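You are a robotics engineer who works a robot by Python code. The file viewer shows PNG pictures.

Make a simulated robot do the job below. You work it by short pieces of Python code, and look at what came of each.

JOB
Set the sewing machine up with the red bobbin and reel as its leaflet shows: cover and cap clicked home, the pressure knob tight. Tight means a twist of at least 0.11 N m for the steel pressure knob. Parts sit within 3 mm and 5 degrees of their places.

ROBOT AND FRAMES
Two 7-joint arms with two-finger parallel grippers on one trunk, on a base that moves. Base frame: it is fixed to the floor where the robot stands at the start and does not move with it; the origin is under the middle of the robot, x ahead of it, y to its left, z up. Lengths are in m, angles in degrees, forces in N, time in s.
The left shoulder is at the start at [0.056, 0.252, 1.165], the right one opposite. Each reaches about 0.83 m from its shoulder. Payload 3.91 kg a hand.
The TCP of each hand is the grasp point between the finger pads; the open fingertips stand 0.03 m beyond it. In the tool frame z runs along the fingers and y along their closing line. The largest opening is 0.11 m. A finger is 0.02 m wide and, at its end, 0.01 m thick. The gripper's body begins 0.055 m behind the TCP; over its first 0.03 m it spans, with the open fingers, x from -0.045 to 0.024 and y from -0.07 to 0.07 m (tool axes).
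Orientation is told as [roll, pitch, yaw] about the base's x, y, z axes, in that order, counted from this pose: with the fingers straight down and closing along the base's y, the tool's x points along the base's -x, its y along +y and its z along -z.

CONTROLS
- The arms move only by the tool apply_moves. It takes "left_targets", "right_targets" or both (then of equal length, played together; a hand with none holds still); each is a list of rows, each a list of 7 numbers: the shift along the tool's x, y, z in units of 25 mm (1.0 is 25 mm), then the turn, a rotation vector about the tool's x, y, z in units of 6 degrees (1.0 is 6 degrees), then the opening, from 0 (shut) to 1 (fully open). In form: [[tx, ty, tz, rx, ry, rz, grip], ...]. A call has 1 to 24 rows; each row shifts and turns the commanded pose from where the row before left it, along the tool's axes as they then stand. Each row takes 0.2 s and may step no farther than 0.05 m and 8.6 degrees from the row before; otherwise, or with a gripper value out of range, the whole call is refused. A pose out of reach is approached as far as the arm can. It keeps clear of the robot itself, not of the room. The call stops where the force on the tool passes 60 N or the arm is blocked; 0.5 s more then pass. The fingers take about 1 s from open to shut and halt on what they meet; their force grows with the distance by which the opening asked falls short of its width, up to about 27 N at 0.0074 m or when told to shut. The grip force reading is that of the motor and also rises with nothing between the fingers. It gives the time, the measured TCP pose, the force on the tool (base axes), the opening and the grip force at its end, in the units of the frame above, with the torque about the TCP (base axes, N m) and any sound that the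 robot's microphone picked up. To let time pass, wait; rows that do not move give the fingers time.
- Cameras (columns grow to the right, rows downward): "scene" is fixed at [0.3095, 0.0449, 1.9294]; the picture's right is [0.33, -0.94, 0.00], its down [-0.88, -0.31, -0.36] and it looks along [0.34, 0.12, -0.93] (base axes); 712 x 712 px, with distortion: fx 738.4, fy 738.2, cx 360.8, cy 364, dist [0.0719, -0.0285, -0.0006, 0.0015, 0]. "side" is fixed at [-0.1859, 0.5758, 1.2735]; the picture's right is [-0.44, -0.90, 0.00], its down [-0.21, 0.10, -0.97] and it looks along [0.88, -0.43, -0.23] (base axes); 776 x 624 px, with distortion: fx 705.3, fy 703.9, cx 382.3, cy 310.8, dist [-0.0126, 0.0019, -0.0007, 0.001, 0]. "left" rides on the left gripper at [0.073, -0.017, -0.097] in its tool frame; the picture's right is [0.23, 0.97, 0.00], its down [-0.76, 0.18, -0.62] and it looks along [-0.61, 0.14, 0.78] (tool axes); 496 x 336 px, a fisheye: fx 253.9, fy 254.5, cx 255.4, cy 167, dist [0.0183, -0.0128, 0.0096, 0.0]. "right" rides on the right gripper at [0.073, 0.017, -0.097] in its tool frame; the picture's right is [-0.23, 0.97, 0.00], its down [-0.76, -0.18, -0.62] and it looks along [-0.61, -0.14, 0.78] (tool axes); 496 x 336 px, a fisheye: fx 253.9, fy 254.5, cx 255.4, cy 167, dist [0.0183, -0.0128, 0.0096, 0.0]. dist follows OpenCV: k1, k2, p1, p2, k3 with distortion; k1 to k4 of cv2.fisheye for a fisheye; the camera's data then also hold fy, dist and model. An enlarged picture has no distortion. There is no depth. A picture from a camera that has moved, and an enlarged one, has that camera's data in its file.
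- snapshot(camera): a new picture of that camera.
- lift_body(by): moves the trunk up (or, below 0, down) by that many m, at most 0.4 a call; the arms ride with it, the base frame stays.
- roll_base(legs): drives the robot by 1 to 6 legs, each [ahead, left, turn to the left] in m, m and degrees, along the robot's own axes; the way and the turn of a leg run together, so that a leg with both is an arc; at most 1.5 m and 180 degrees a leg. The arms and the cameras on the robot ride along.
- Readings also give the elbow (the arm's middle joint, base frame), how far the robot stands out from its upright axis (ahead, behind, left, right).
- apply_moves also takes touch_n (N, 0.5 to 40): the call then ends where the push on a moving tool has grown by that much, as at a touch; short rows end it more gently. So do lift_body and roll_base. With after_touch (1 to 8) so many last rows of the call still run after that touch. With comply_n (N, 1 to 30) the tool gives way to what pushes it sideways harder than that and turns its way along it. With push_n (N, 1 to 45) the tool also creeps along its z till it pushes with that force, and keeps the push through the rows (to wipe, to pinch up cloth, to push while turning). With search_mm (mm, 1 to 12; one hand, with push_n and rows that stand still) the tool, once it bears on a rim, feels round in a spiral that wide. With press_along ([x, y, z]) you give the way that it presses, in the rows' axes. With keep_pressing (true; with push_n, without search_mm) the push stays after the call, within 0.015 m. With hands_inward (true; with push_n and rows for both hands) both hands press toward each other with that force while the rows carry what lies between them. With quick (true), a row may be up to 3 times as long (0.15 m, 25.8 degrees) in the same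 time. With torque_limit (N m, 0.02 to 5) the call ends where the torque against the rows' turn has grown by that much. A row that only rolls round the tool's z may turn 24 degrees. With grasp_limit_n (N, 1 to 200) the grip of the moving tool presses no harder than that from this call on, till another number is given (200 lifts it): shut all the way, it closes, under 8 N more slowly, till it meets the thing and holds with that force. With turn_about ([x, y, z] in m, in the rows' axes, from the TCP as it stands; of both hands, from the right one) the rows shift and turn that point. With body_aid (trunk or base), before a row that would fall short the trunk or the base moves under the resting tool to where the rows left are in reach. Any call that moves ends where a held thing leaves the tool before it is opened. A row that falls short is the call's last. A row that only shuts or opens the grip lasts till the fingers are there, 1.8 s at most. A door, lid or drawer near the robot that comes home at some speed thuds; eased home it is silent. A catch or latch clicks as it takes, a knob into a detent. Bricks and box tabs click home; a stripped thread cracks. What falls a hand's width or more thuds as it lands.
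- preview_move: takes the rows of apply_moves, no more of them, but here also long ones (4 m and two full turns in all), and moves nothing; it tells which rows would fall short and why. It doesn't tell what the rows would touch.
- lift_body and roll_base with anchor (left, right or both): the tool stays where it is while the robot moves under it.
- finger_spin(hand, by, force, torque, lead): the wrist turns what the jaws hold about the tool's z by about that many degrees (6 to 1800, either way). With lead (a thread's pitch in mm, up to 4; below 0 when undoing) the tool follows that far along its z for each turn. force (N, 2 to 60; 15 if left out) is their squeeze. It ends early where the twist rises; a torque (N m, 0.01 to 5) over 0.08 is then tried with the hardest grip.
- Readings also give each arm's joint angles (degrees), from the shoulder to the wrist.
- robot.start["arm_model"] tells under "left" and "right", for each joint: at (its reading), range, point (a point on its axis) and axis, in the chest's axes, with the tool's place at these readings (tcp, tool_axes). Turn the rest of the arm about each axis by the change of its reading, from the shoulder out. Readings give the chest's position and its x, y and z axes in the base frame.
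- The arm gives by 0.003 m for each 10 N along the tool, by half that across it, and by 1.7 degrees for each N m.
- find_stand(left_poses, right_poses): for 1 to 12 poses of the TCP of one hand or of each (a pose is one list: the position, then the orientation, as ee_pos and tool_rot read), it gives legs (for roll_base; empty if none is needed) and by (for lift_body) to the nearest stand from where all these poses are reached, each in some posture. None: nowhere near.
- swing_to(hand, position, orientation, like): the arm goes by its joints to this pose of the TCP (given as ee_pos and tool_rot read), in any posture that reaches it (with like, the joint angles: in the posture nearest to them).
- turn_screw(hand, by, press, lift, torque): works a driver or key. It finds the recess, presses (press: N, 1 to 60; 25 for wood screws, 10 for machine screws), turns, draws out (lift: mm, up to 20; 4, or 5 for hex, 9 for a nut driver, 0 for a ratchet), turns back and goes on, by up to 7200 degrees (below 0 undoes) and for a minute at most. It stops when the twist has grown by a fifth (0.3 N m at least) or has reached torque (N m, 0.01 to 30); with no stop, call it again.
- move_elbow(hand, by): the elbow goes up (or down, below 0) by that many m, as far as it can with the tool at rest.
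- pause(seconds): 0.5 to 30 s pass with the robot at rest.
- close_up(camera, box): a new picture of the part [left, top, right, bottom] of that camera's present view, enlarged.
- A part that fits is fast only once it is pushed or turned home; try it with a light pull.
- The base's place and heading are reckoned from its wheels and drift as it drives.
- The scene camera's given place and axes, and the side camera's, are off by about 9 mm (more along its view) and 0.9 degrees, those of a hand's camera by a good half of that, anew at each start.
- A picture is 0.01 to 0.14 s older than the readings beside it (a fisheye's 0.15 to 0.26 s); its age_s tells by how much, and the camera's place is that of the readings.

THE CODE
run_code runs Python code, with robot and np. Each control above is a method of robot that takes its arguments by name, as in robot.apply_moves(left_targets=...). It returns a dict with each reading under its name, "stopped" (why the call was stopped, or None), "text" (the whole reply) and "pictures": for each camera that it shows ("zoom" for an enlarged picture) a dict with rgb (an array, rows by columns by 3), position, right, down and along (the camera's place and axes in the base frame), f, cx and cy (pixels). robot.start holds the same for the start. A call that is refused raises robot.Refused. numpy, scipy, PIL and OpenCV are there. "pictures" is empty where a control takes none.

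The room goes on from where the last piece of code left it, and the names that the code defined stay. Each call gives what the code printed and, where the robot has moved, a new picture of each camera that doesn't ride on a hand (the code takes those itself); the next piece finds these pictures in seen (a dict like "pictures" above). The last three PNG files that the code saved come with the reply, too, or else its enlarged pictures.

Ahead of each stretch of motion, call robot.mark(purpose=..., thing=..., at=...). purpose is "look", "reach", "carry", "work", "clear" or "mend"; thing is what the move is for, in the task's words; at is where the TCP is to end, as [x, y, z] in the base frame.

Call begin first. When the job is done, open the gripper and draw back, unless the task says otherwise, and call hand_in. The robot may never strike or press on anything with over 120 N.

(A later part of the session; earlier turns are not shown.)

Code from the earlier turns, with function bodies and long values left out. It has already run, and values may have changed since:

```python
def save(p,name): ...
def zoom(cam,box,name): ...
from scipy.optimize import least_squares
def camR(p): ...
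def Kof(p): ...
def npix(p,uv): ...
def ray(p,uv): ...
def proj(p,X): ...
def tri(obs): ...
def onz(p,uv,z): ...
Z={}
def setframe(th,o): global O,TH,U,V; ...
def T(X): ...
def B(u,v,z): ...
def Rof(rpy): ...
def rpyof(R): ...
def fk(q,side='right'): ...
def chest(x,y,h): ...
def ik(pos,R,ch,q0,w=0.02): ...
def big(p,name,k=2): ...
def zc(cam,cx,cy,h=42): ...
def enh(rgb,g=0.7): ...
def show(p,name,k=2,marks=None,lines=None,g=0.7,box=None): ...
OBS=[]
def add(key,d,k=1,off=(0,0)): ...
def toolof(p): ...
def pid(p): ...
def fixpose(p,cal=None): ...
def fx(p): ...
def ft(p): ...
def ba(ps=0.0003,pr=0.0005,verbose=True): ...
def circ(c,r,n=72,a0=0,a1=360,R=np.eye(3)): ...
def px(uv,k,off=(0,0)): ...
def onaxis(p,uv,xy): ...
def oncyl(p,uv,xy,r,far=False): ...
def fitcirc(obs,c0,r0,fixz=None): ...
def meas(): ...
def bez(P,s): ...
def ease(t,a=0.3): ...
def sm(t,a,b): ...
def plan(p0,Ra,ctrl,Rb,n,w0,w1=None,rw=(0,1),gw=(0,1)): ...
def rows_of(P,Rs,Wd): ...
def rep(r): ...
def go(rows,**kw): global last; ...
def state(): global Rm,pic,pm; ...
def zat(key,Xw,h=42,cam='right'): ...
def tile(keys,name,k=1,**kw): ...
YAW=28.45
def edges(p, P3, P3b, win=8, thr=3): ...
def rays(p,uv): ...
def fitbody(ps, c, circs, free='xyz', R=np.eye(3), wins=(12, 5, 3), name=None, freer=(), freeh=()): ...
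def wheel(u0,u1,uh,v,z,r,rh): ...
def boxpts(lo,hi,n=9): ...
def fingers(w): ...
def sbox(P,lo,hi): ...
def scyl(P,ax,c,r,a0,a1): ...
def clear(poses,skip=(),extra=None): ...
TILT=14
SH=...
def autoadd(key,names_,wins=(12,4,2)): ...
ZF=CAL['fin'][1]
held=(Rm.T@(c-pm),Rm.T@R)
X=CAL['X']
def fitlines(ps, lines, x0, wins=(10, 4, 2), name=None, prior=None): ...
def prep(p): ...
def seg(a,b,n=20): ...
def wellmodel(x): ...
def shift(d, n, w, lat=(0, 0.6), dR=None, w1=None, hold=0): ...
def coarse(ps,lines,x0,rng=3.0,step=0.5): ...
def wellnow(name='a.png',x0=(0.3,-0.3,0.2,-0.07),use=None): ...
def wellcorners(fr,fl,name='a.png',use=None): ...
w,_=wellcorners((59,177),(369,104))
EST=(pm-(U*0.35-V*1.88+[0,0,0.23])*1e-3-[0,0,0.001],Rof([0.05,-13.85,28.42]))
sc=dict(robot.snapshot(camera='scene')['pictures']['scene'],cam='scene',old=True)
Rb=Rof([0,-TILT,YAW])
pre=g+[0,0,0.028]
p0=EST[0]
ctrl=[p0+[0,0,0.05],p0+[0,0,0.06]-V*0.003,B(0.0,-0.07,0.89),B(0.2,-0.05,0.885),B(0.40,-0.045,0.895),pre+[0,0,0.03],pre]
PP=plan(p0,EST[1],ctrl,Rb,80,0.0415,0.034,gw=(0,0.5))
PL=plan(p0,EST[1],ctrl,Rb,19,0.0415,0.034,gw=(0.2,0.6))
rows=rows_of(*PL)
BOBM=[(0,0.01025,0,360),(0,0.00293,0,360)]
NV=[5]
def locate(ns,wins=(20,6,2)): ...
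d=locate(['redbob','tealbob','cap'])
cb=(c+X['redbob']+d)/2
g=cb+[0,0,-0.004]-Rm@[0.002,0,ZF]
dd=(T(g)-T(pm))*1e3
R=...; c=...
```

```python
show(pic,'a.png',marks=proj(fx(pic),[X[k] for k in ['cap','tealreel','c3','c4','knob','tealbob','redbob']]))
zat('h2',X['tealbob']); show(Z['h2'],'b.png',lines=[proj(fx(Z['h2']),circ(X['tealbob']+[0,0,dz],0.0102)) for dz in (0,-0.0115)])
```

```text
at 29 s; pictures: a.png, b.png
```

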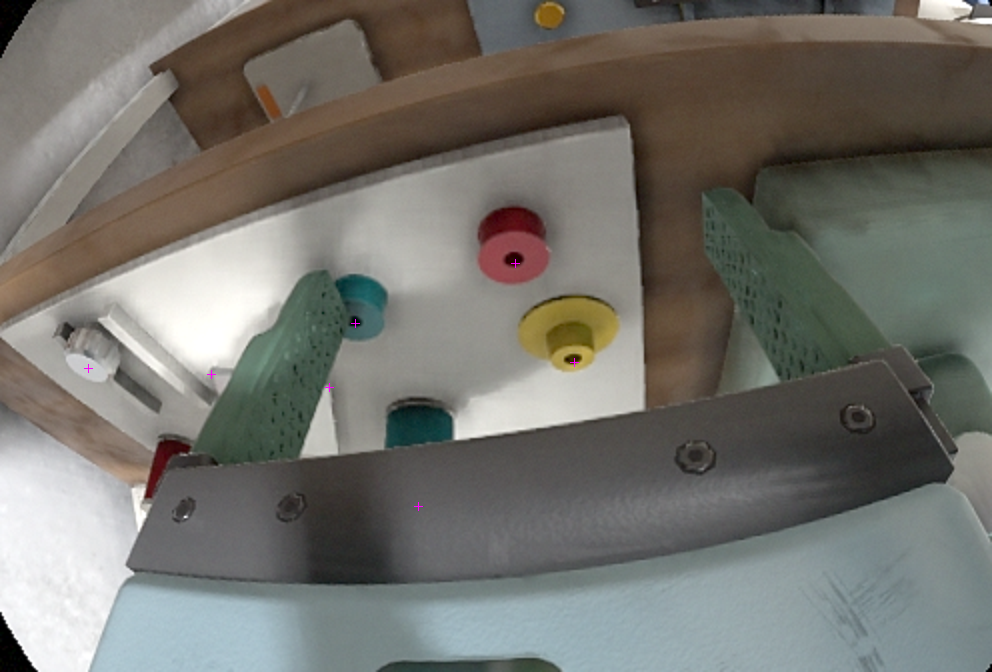

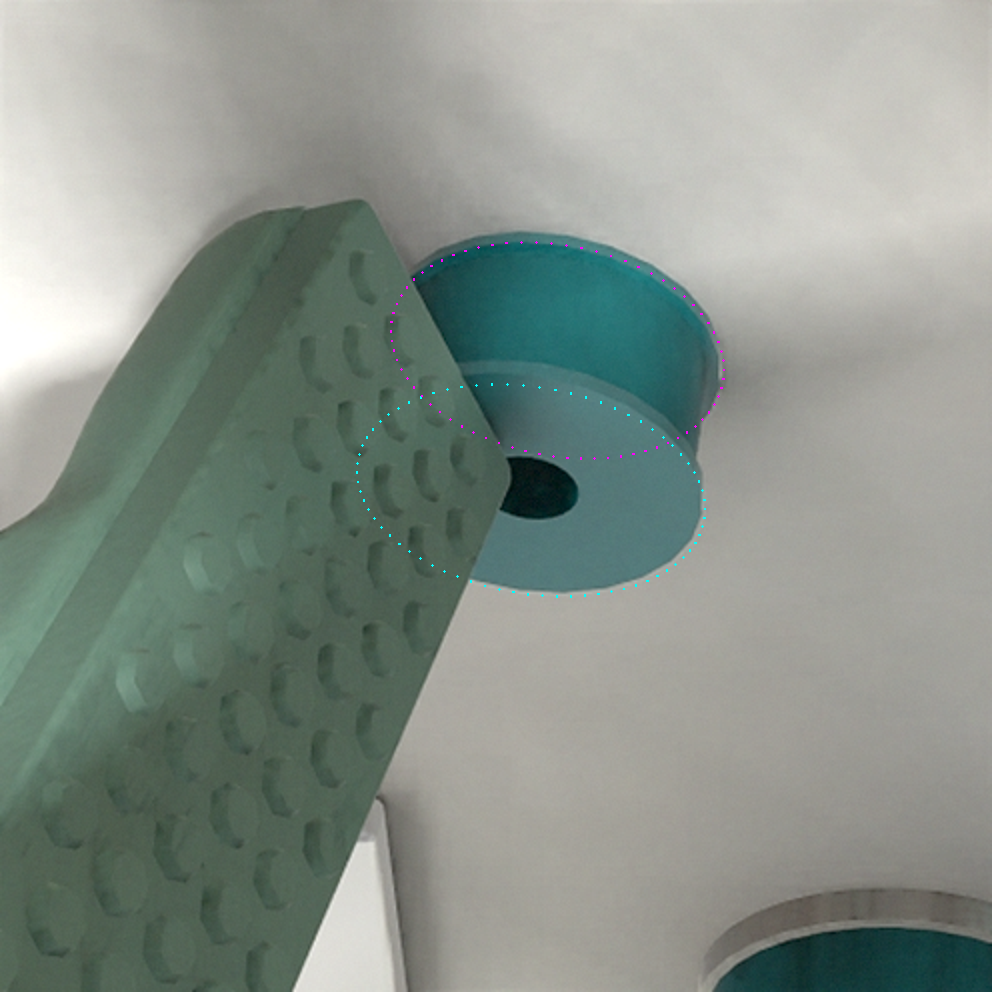

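```python
_rows_of=rows_of
def rows_of(P,Rs,Wd):
    assert max(Wd)<=0.1101,'opening is in m'
    return _rows_of(P,Rs,Wd)
robot.mark(purpose='mend',thing='red bobbin',at=[float(v) for v in g])
rows=shift((0,0,7),2,0.11)+[[0]*6+[0.032/0.11]]+shift((0,0,-7),3,0.032,hold=1)
go(rows); state()
Z['h']=zc('right',255,135,42); c,R,q=fitbody(fx(Z['h']),cb,SH['redbob'],free='xy',wins=(25,8)); c,R,q=fitbody(fx(Z['h']),c,SH['redbob'],free='xyz',wins=(6,2),name='a.png'); print(T(c),'in tool',Rm.T@(c-pm))
d=locate(['redbob','tealbob'])
```

```text
t 33.1 stopped None | T [ 0.3952 -0.0411  0.8244] [0.3, -13.8, 28.5] F [-1.0, -0.1, -0.2] M [0.02, -0.01, 0.02] w 0.0319 0.1 | q [103.4, 77.3, -108.1, 120.6, -119.4, 58.1, -126.4] elbow [ 0.584 -0.297  1.135] chest [0.1643, 0.2171, 1.1736]
   >> right joints allow a turn about the tool's z of: [300.0, -50.0]
meas [ 0.3942 -0.0439  0.8239] [  0.323  -13.8343  28.3875] cmd [ 0.3943 -0.0405  0.852 ] [ -0.   -14.    28.45] diff mm [ -0.1  -3.4 -28.1]
  fit n 164 med mm 0.038 circs [(0.0, 10.22), (0.0, 2.93)]
  fit n 179 med mm 0.025 circs [(0.0, 10.22), (0.0, 2.93)]
[ 0.3935 -0.0371  0.7982] in tool [-0.0005  0.0005  0.0266]
v7_redbob redbob [254.1 237.5] [-2.3 -0.2  0. ] [10.2, 2.91]   fit n 179 med mm 0.008 c
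v7_tealbob tealbob [263.7 236.8] [-2.1  0.1  0. ] [10.2, 2.89]   fit n 154 med mm 0.003 c
world seems shifted by [-0.79 -1.46 -0.54] res [ 0.3  1.  -0.4 -1.1]
at 33 s; pictures: scene, side, a.png
```

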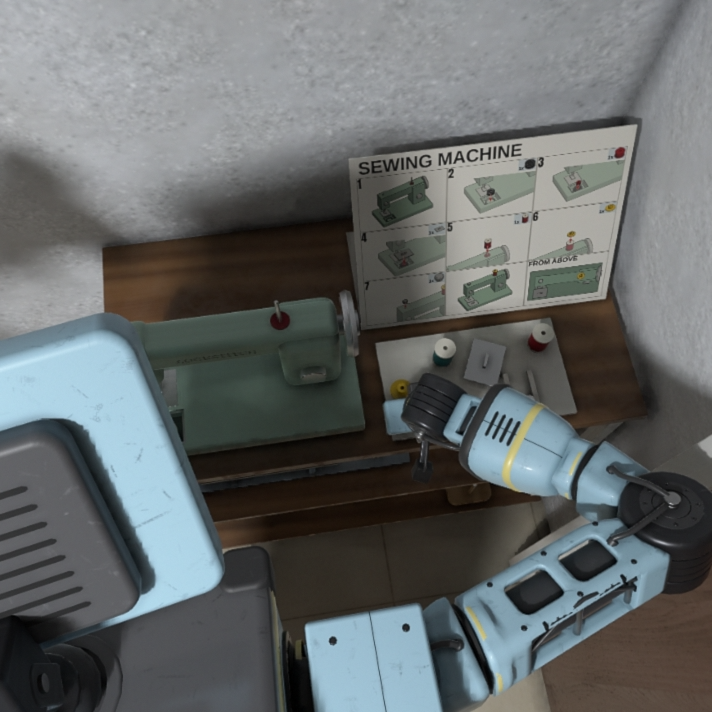

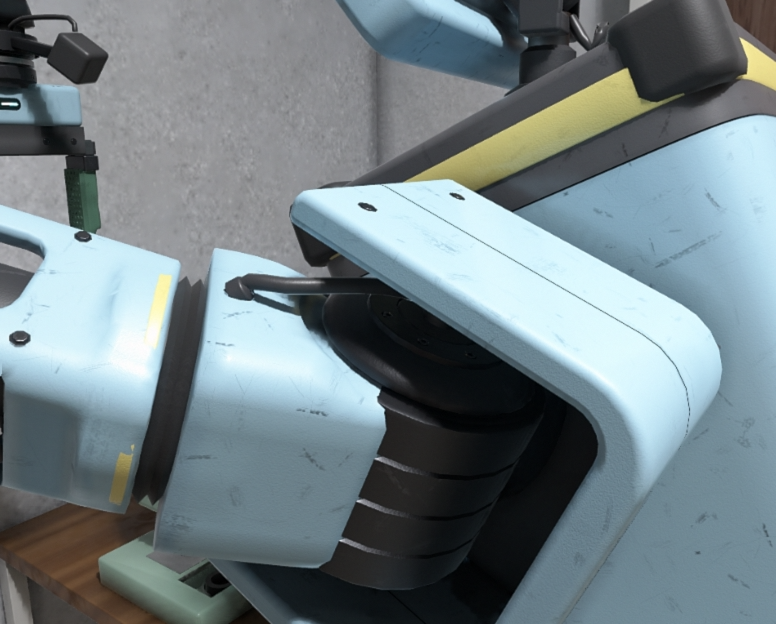

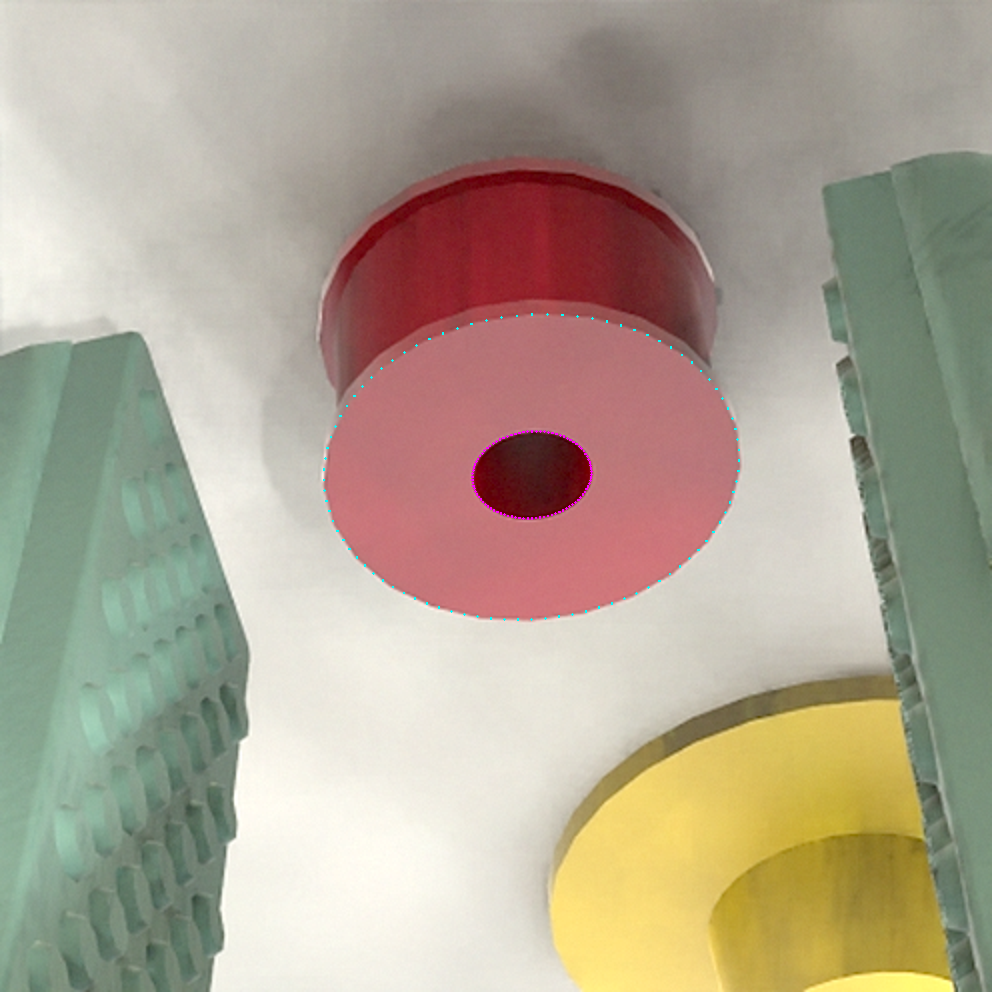

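```python
robot.mark(purpose='reach',thing='red bobbin',at=[float(v) for v in g])
go(shift((-0.4,0.6,-0.7),1,0.028)+[[0]*7],grasp_limit_n=15); state()
BOBM=[(0,0.01022,-55,55),(0,0.01022,125,235),(0,0.00293,0,360),(-0.0115,0.01022,-55,55)]
Z['h']=zc('right',255,135,42); c,R,q=fitbody(fx(Z['h']),pm+Rm@[0,0,0.026],BOBM,free='xyz',wins=(14,6,2)); c,R,q=fitbody(fx(Z['h']),c,BOBM,free='xyzab',wins=(3,2),name='a.png'); print(T(c),'in tool',Rm.T@(c-pm),R[:,2])
held=(Rm.T@(c-pm),Rm.T@R); d=locate(['tealbob'])
```

```text
t 34.3 stopped None | T [ 0.3948 -0.0427  0.8237] [0.3, -14.0, 28.4] F [-0.7, -0.7, -0.7] M [0.0, 0.01, 0.01] w 0.0195 13.2 | q [103.2, 77.2, -108.1, 120.6, -119.6, 58.1, -126.2] elbow [ 0.584 -0.296  1.136] chest [0.1643, 0.2172, 1.1736]
   >> right joints allow a turn about the tool's z of: [300.0, -50.0]
meas [ 0.3951 -0.0427  0.8234] [  0.2678 -13.9041  28.3997] cmd [ 0.3943 -0.0405  0.852 ] [ -0.   -14.    28.45] diff mm [  0.8  -2.2 -28.6]
  fit n 160 med mm 0.027 circs [(0.0, 10.22), (0.0, 10.22), (0.0, 2.93), (-11.5, 10.22)]
  fit n 170 med mm 0.028 circs [(0.0, 10.22), (0.0, 10.22), (0.0, 2.93), (-11.5, 10.22)]
[ 0.3948 -0.0365  0.7997] in tool [-0.0003  0.0002  0.0245] [0.0047 0.0038 1.    ]
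v8_tealbob tealbob [257.8 251.3] [ 0.8 -0.7  0. ] [10.3, 2.93]   fit n 177 med mm 0.003 c
world seems shifted by [ 0.72 -0.08  0.42] res [ 0. -0.]
at 34 s; pictures: scene, side, a.png
```

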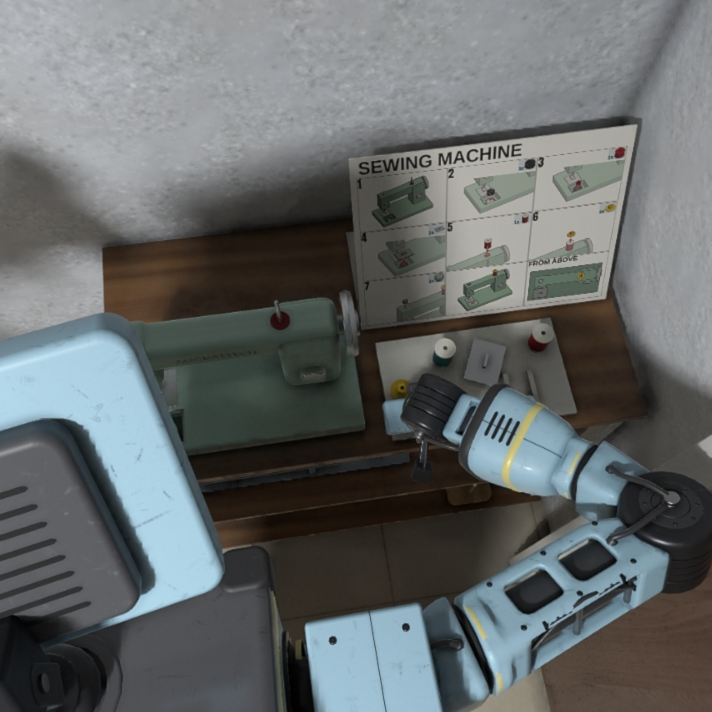

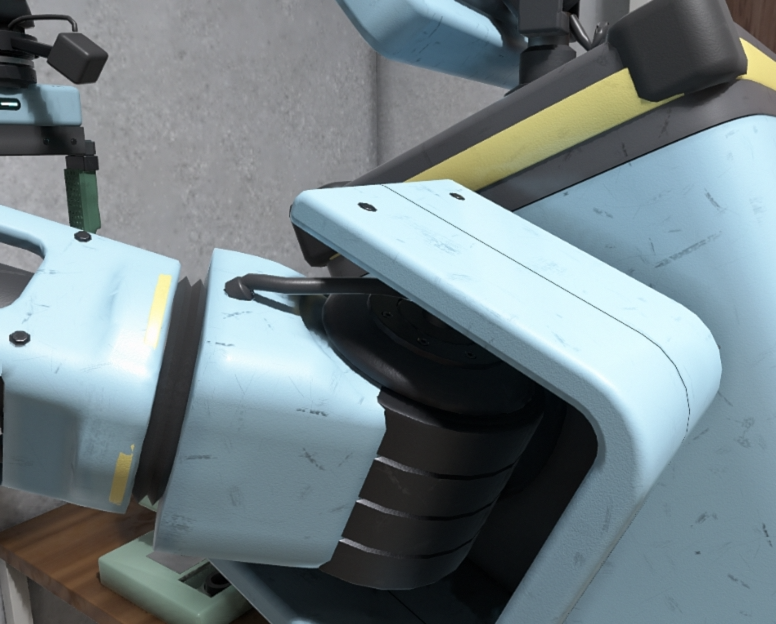

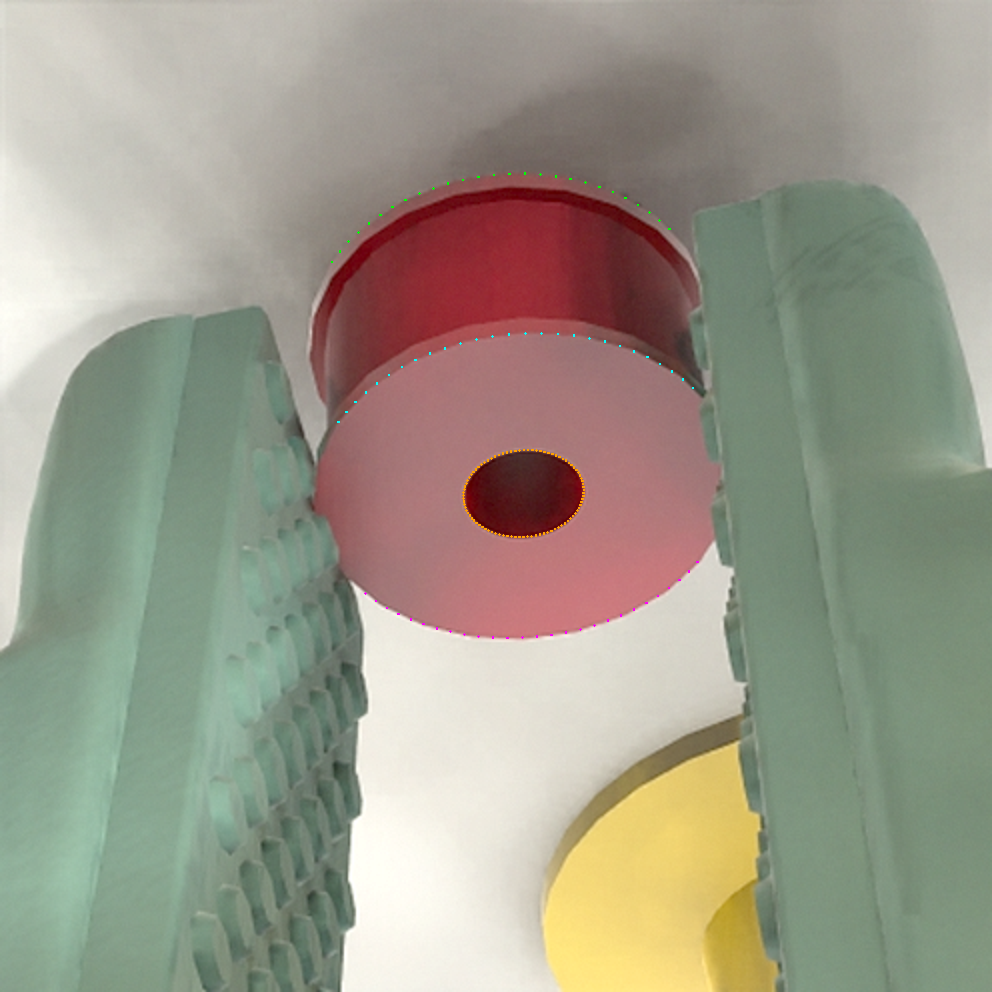

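```python
HELD=np.vstack([circ(held[0]+held[1][:,2]*d_,0.0103,24,R=held[1]) for d_ in (0,-0.0115)])
p0=pm-d; WC=B(0.0004,-0.0009,0.8142)
hov=WC+[0,0,0.0115+0.001]-Rm@held[0]-V*0.001
ctrl=[p0+[0,0,0.05],p0+[0,0,0.07]-U*0.02,B(0.22,-0.05,0.88),B(0.0,-0.06,0.885),hov+[0,0,0.035]-V*0.015,hov+[0,0,0.025]-V*0.002,hov]
PP=plan(p0,Rm,ctrl,Rm,80,0.02); print(clear(list(zip(*PP)),extra=HELD)); 
PL=plan(p0,Rm,ctrl,Rm,18,0); print(T(PL[0])[[2,3,4,5,-5,-4,-3,-2,-1]])
robot.mark(purpose='carry',thing='red bobbin',at=[float(v) for v in WC+[0,0,-0.001]-Rm@held[0]])
go(rows_of(*PL)+[[0]*7]); CMD=(PL[0][-1],PL[1][-1]); state()
w,_=wellnow(use=(0,1,2,3,5,6,7,8))
Z['h']=zc('right',255,120,42); show(Z['h'],'b.png'); print(w,T(pm+Rm@held[0]))
```

```text
[('bulge', 'dial', 7.7), ('bulge', 'head', 18.7), ('bulge', 'arm', 22.9), ('hous', 'dial', 31.3), ('wrist', 'dial', 33.9)]
[[ 0.3934 -0.0426  0.8362]
 [ 0.3872 -0.0428  0.8512]
 [ 0.3688 -0.0434  0.8647]
 [ 0.3403 -0.0443  0.8728]
 [ 0.0288 -0.029   0.8791]
 [ 0.0083 -0.02    0.8741]
 [ 0.001  -0.0111  0.8632]
 [ 0.0007 -0.0084  0.8537]
 [ 0.0007 -0.0081  0.8505]]
t 38.2 stopped None | T [ 0.0005 -0.0094  0.8499] [0.3, -13.9, 28.5] F [-0.6, 0.4, 0.2] M [-0.01, -0.02, 0.02] w 0.0195 12.7 | q [102.5, 12.0, -100.2, 101.0, -117.5, 80.5, -85.6] elbow [ 0.305 -0.074  1.096] chest [0.1641, 0.2171, 1.174]
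   >> right joints allow a turn about the tool's z of: [290.0, -90.0]
meas [-0.0008 -0.0102  0.8484] [  0.2894 -13.7749  28.4791] cmd [ 0.0007 -0.0081  0.8505] [  0.2678 -13.9041  28.3997] diff mm [-1.5 -2.1 -2. ]
  n 126 med px 0.02 x [-1.16 -0.95 -1.43  0.01]
[-0.0011 -0.0016  0.8125] [-0.0011 -0.0041  0.8246]
at 38 s; pictures: scene, side, a.png, b.png
```

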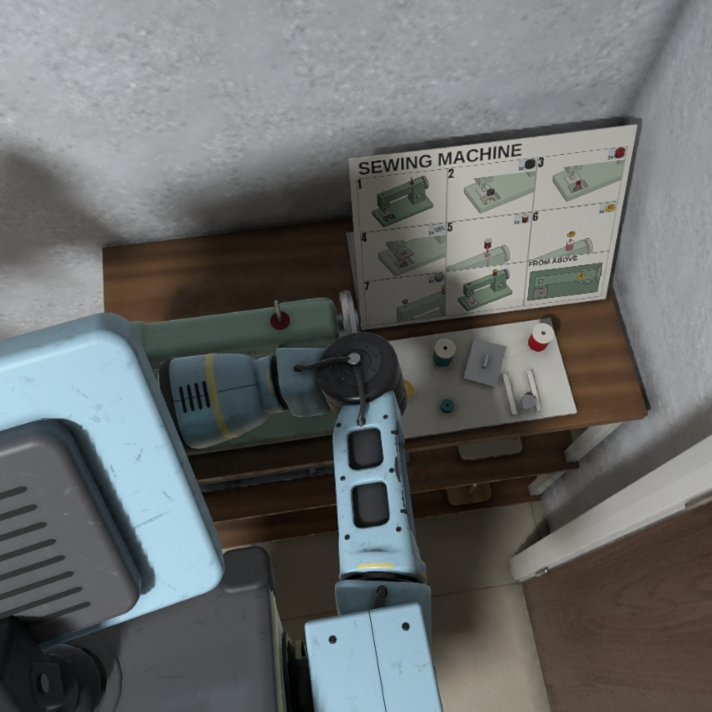

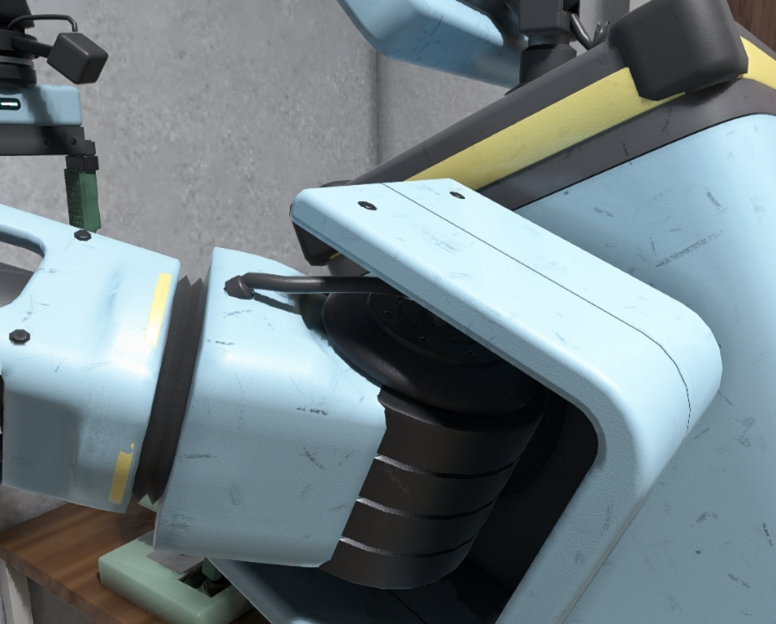

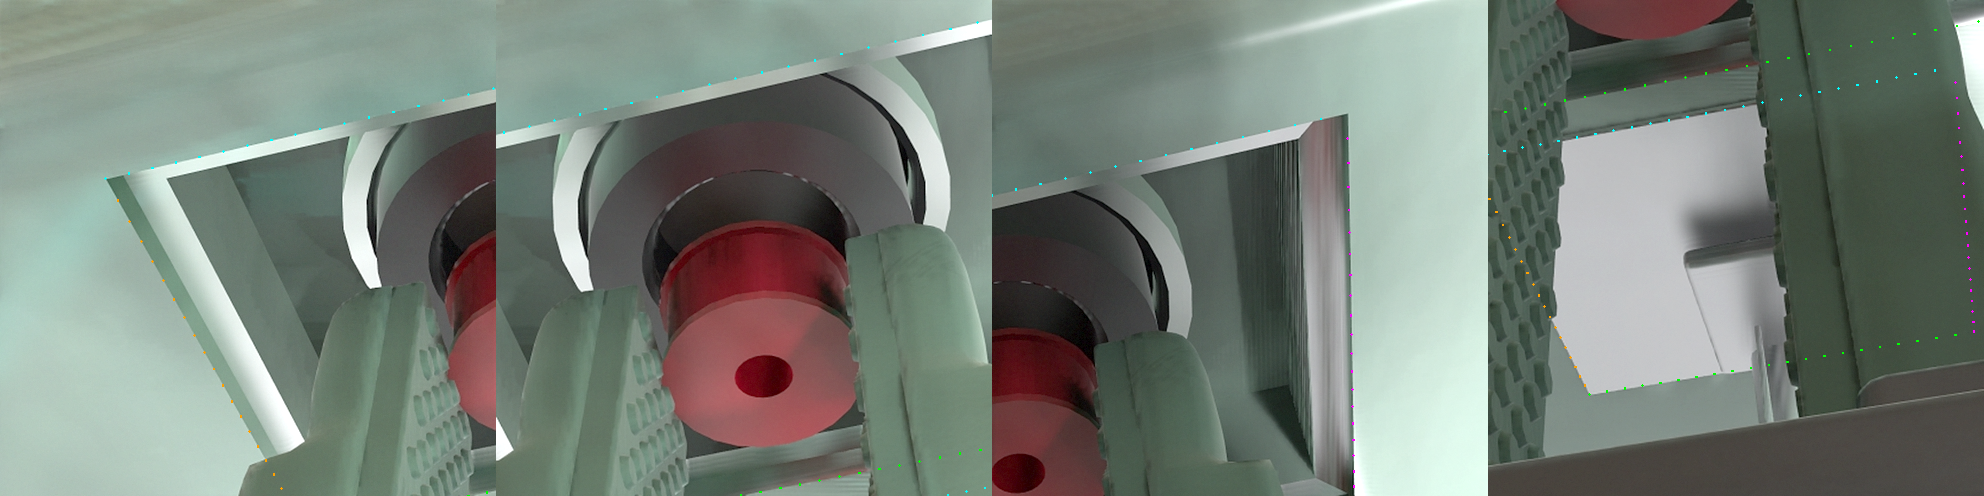

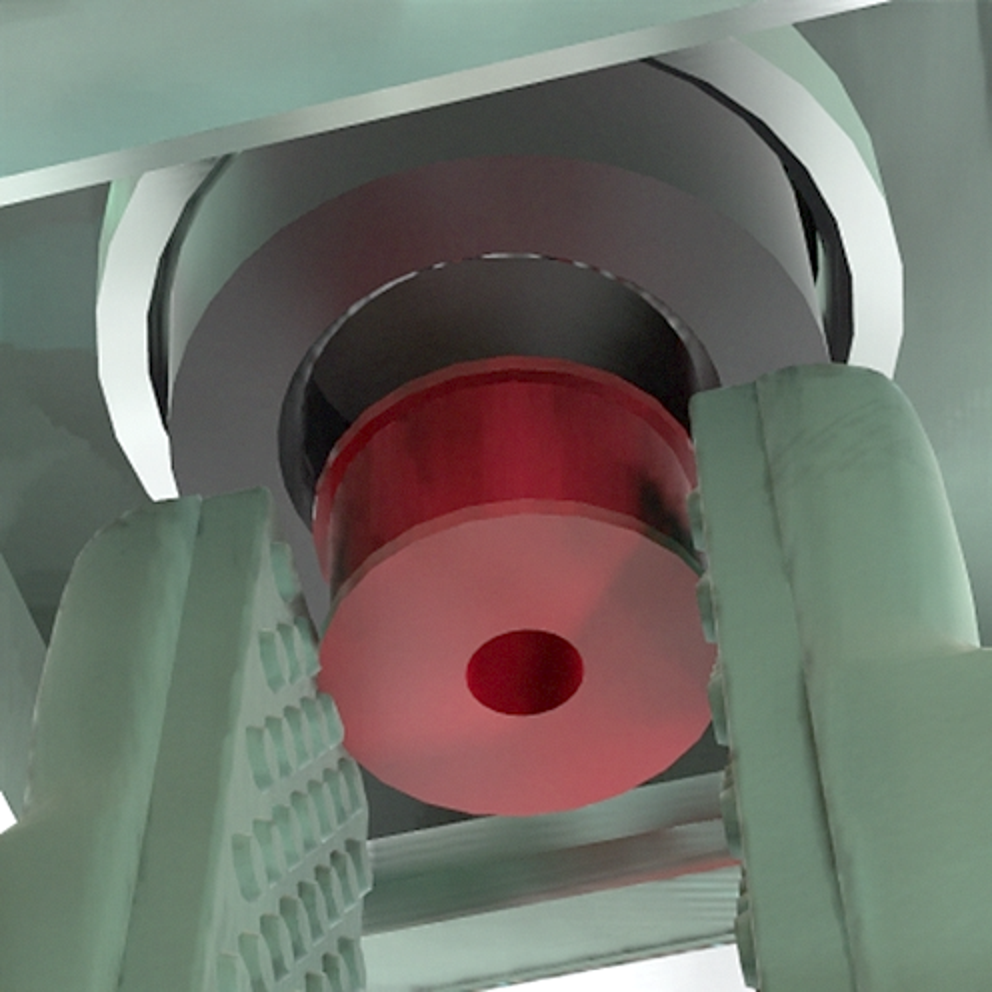

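```python
p=fx(Z['h'])
cs,R,q=fitbody(p,B(*w)-[0,0,0.0088],[(0,0.018,-75,95),(0,0.01215,-70,110)],free='xyz',wins=(14,5,2),name='a.png'); print('case-well',((T(cs)-w)*1e3).round(2))
cs2,R,q=fitbody(p,B(*w)-[0,0,0.0088],[(0,0.018,-75,95),(0,0.01215,-70,110)],free='xy',freer=(0,1),wins=(14,5,2)); print('case-well',((T(cs2)-w)*1e3).round(2))
for rr in (0.01022,0.0103):
    BOBM=[(0,rr,-55,55),(0,rr,125,235),(0,0.00293,0,360),(-0.0115,rr,-55,55)]
    c,R,q=fitbody(p,pm+Rm@held[0],BOBM,free='xyzab',freer=(2,),freeh=(3,),wins=(5,2),name='b.png'); print('in tool',Rm.T@(c-pm),R[:,2],'need',((T(cs)-T(c))*1e3).round(2))
```

```text
fit n 61 med mm 0.023 circs [(0.0, 18.0), (0.0, 12.15)]
case-well [ 0.3  -0.57 -7.63]
  fit n 63 med mm 0.036 circs [(0.0, np.float64(18.27)), (0.0, np.float64(12.22))]
case-well [ 0.49  0.52 -8.8 ]
  fit n 171 med mm 0.006 circs [(0.0, 10.22), (0.0, 10.22), (0.0, np.float64(2.9)), (np.float64(-11.68), 10.22)]
in tool [-0.0005  0.0001  0.0249] [-0.0002  0.0021  1.    ] need [  0.29   1.67 -19.53]
  fit n 171 med mm 0.006 circs [(0.0, 10.3), (0.0, 10.3), (0.0, np.float64(2.92)), (np.float64(-11.77), 10.3)]
in tool [-0.001   0.      0.0258] [-0.0004  0.0017  1.    ] need [  0.18   0.89 -18.72]
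at 38 s; pictures: a.png, b.png
```

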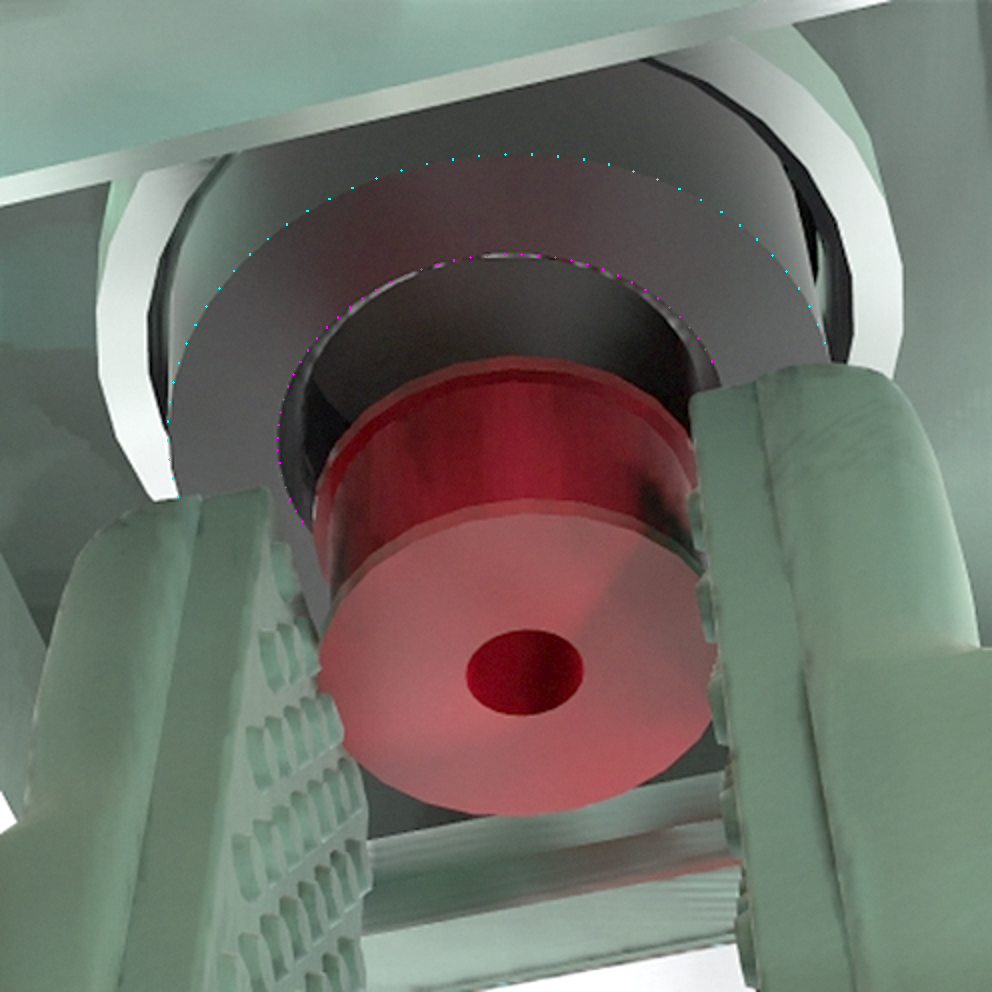

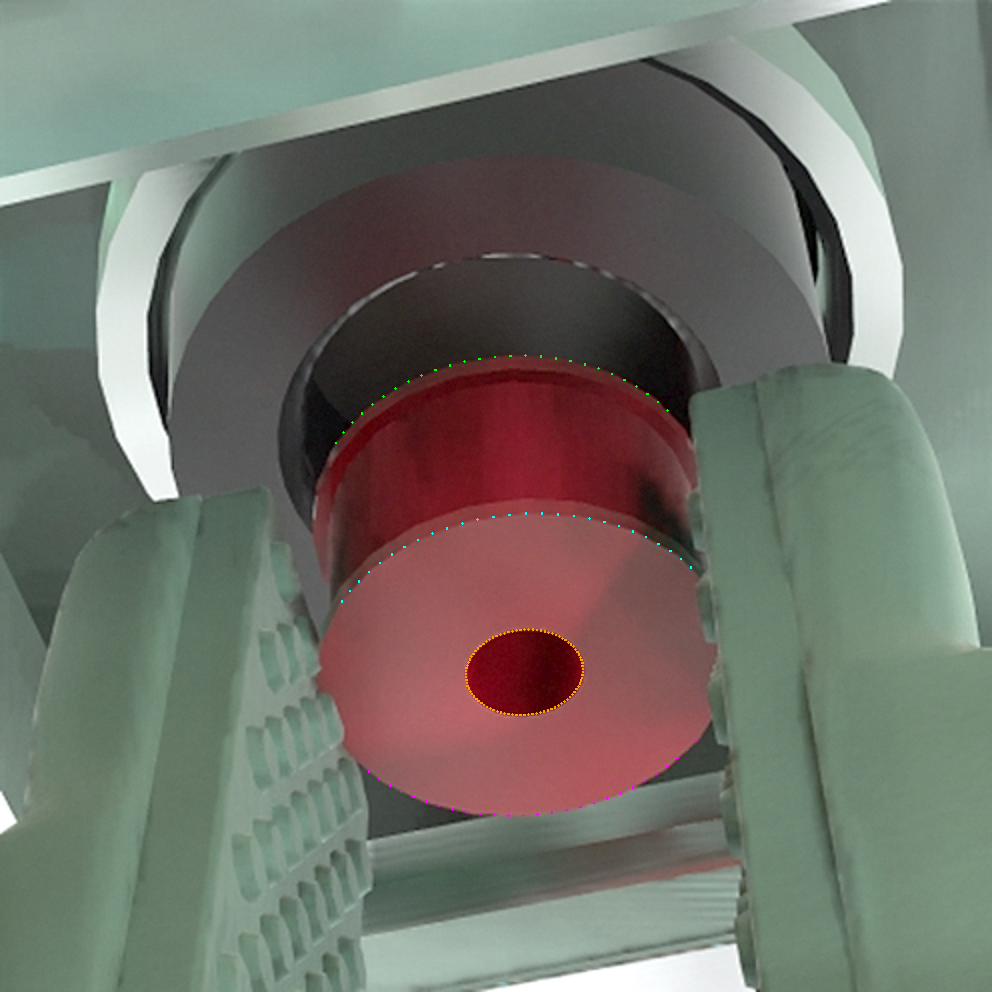

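```python
BOBM=[(0,0.01025,-55,55),(0,0.01025,125,235),(0,0.00291,0,360)]; held=(np.array([-0.0007,0.0001,0.0252]),held[1])
go(shift((0.3,1.6,-12.3),6,0,lat=(0,0.5),hold=2)); state()
w,_=wellnow(use=(0,1,2,3,5,6,7,8))
Z['h']=zc('right',255,130,42); c,R,q=fitbody(fx(Z['h']),pm+Rm@held[0],BOBM,free='xyzab',wins=(8,4,2),name='b.png'); print('in tool',Rm.T@(c-pm),R[:,2],'bob-well',((T(c)-w)*1e3).round(2))
```

```text
t 39.9 stopped None | T [ 0.0001 -0.0071  0.8394] [0.2, -13.9, 28.5] F [0.1, -0.9, 2.4] M [-0.05, -0.02, 0.01] w 0.0194 13.1 | q [101.6, 11.8, -100.9, 99.7, -118.5, 79.5, -86.0] elbow [ 0.303 -0.075  1.088] chest [0.1641, 0.2158, 1.1731]
   >> right joints allow a turn about the tool's z of: [290.0, -90.0]
meas [ 0.0006 -0.0081  0.8395] [  0.3881 -13.8499  28.4335] cmd [ 0.0007 -0.0081  0.8505] [  0.2678 -13.9041  28.3997] diff mm [ -0.   -0.  -10.9]
  n 93 med px 0.03 x [-0.69  2.48 -0.96 -0.07]
  fit n 144 med mm 0.004 circs [(0.0, 10.25), (0.0, 10.25), (0.0, 2.91)]
in tool [-0.0013  0.      0.0258] [ 0.0027 -0.0019  1.    ] bob-well [ 1.08 -2.54  1.88]
at 40 s; pictures: scene, side, a.png, b.png
```

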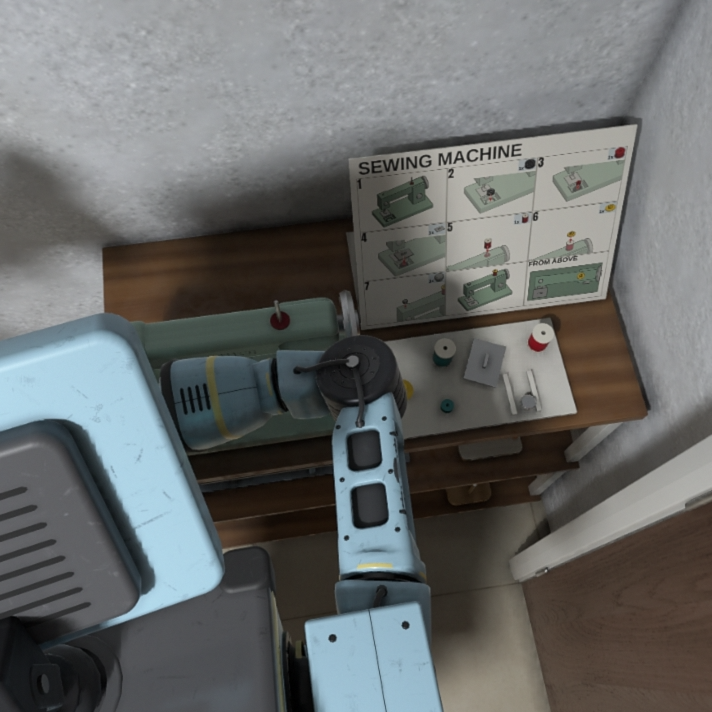

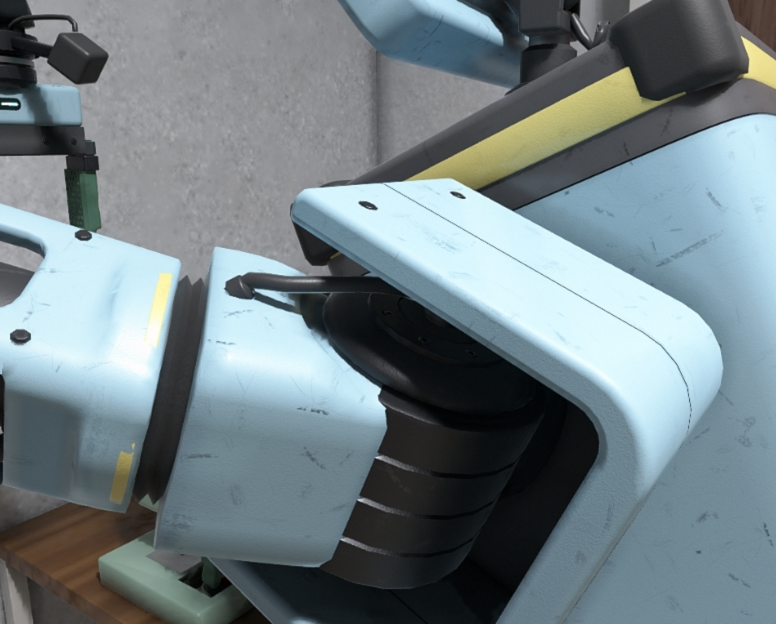

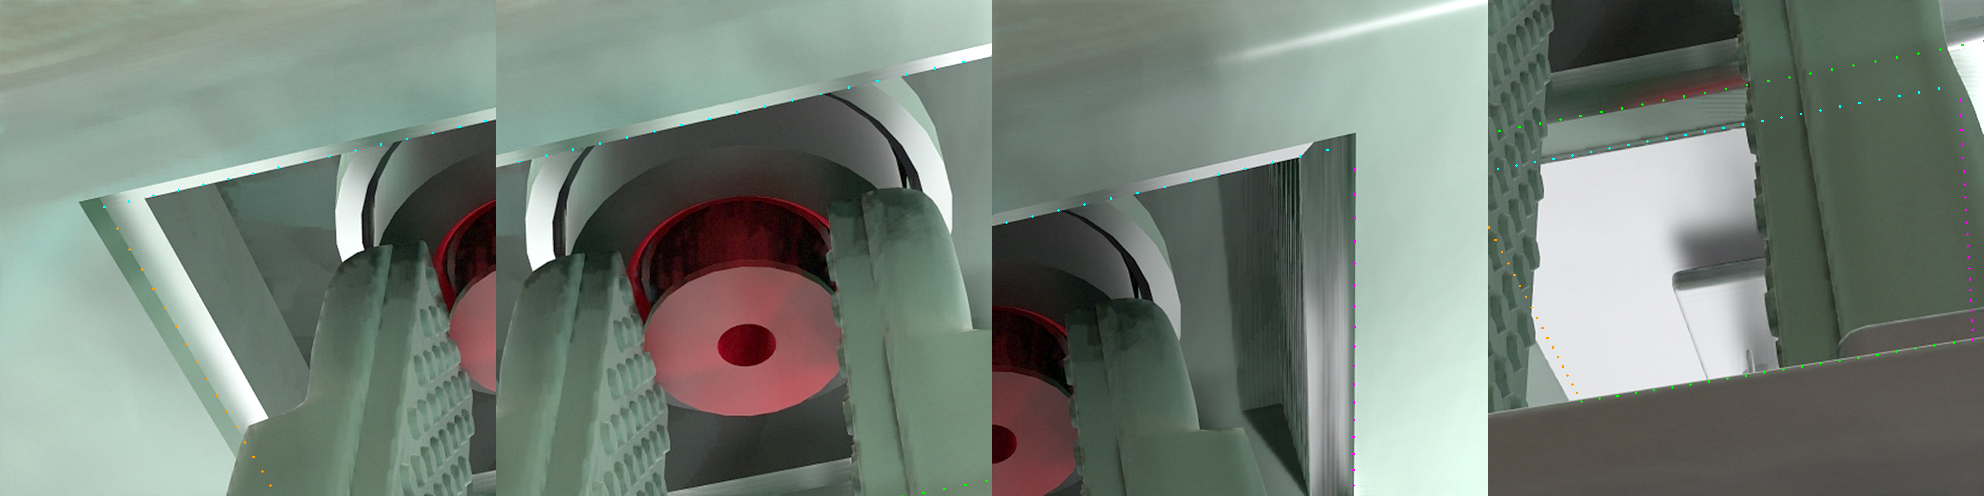

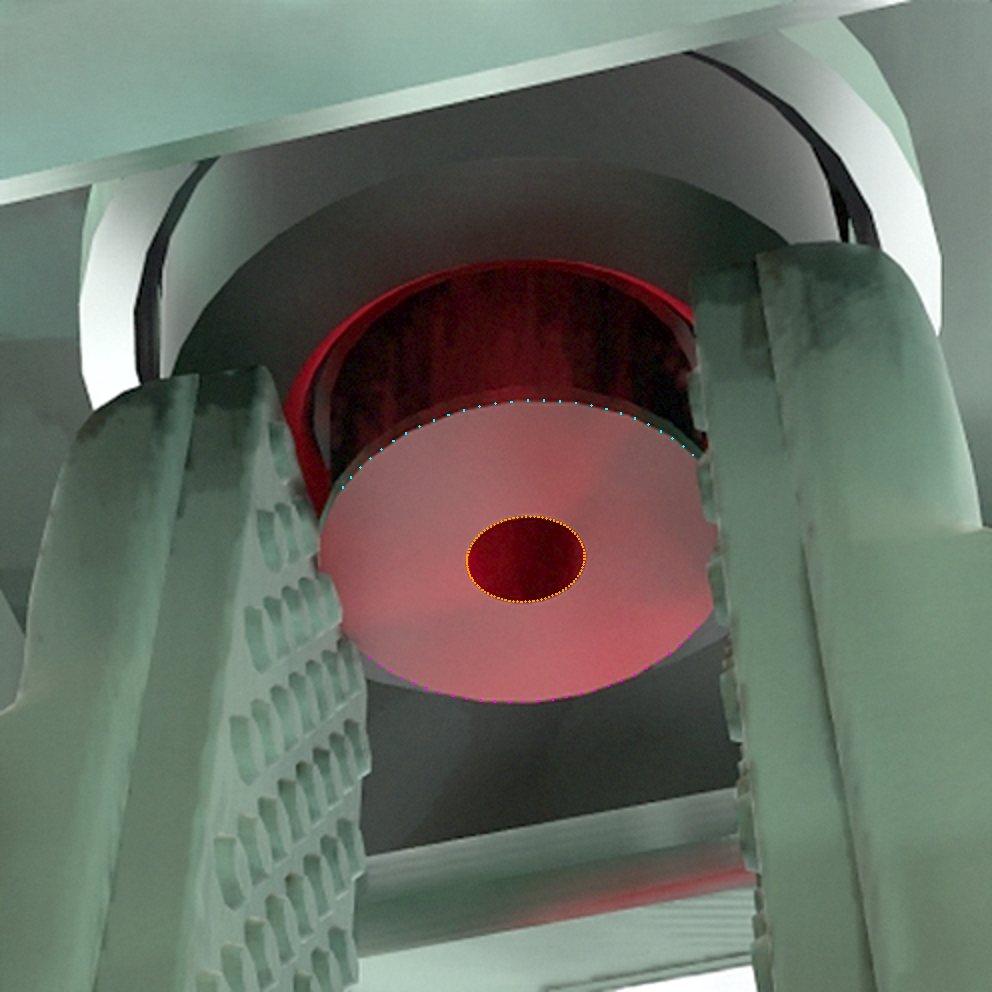

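```python
w,_=wellcorners((78,201),(364,133),use=(0,1,2,3,5,6,7)); print('bob-well',((T(pm+Rm@held[0])-w)*1e3).round(2),'finger corner',((T(pm+Rm@[0.01,0,ZF])-w)*1e3).round(2))
cs,R,q=fitbody(fx(Z['h']),B(*w)-[0,0,0.0078],[(0,0.018,-55,75),(0,0.01215,-70,90)],free='xy',wins=(8,4,2)); print('case-well',((T(cs)-w)*1e3).round(2))
```

```text
[-0.0951 -0.6372  1.8471] [ 0.2791  1.2295 -0.2653 -1.1688]
  n 111 med px 0.03 x [-0.05 -0.64  1.78 -0.06]
bob-well [ 0.36 -0.12 -0.47] finger corner [ 0.42 -9.36 -7.68]
  fit n 49 med mm 0.027 circs [(0.0, 18.0), (0.0, 12.15)]
case-well [ 0.3  -0.19 -7.8 ]
at 40 s; pictures: a.png
```

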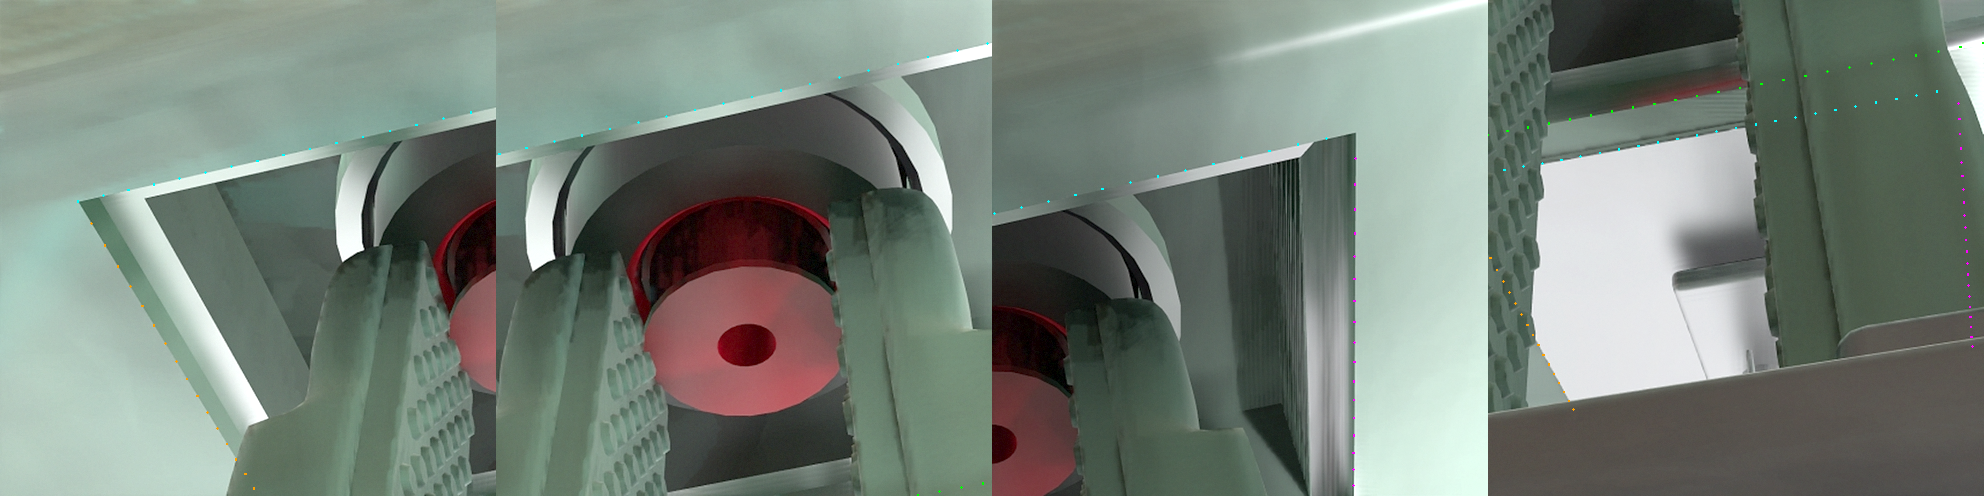

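```python
EST=(pm-(B(*w)-WC),Rof([0.28,-13.87,28.44]))
robot.mark(purpose='clear',thing='red bobbin',at=[float(v) for v in EST[0]+[0,0,0.04]])
go(shift((0,0,0.5),1,0.032,hold=1)); state()
w,_=wellnow(use=(0,1,2,3,5,6,7))
Z['h']=zc('right',255,125,42); show(Z['h'],'b.png')
zat('sc',(X['c1']+X['c3'])/2,h=60,cam='scene'); show(Z['sc'],'c.png',k=1,marks=proj(fx(Z['sc']),[X[k] for k in ['c1','c2','c3','c4','tealbob','redreel','tealreel','knob']]))
```

```text
t 40.9 stopped None | T [ 0.0008 -0.0079  0.8398] [0.2, -13.9, 28.5] F [0.3, 0.2, 0.3] M [0.02, 0.01, 0.03] w 0.0324 0.3 | q [101.5, 11.8, -101.0, 99.9, -118.6, 79.4, -85.9] elbow [ 0.303 -0.075  1.088] chest [0.1642, 0.216, 1.173]
   >> right joints allow a turn about the tool's z of: [290.0, -90.0]
meas [ 0.0005 -0.0078  0.8379] [  0.2873 -13.877   28.3579] cmd [ 0.0007 -0.0081  0.8505] [  0.2678 -13.9041  28.3997] diff mm [ -0.2   0.2 -12.6]
  n 105 med px 0.2 x [ 0.35  2.27 -0.83 -0.11]
at 41 s; pictures: scene, side, a.png, b.png, c.png
```

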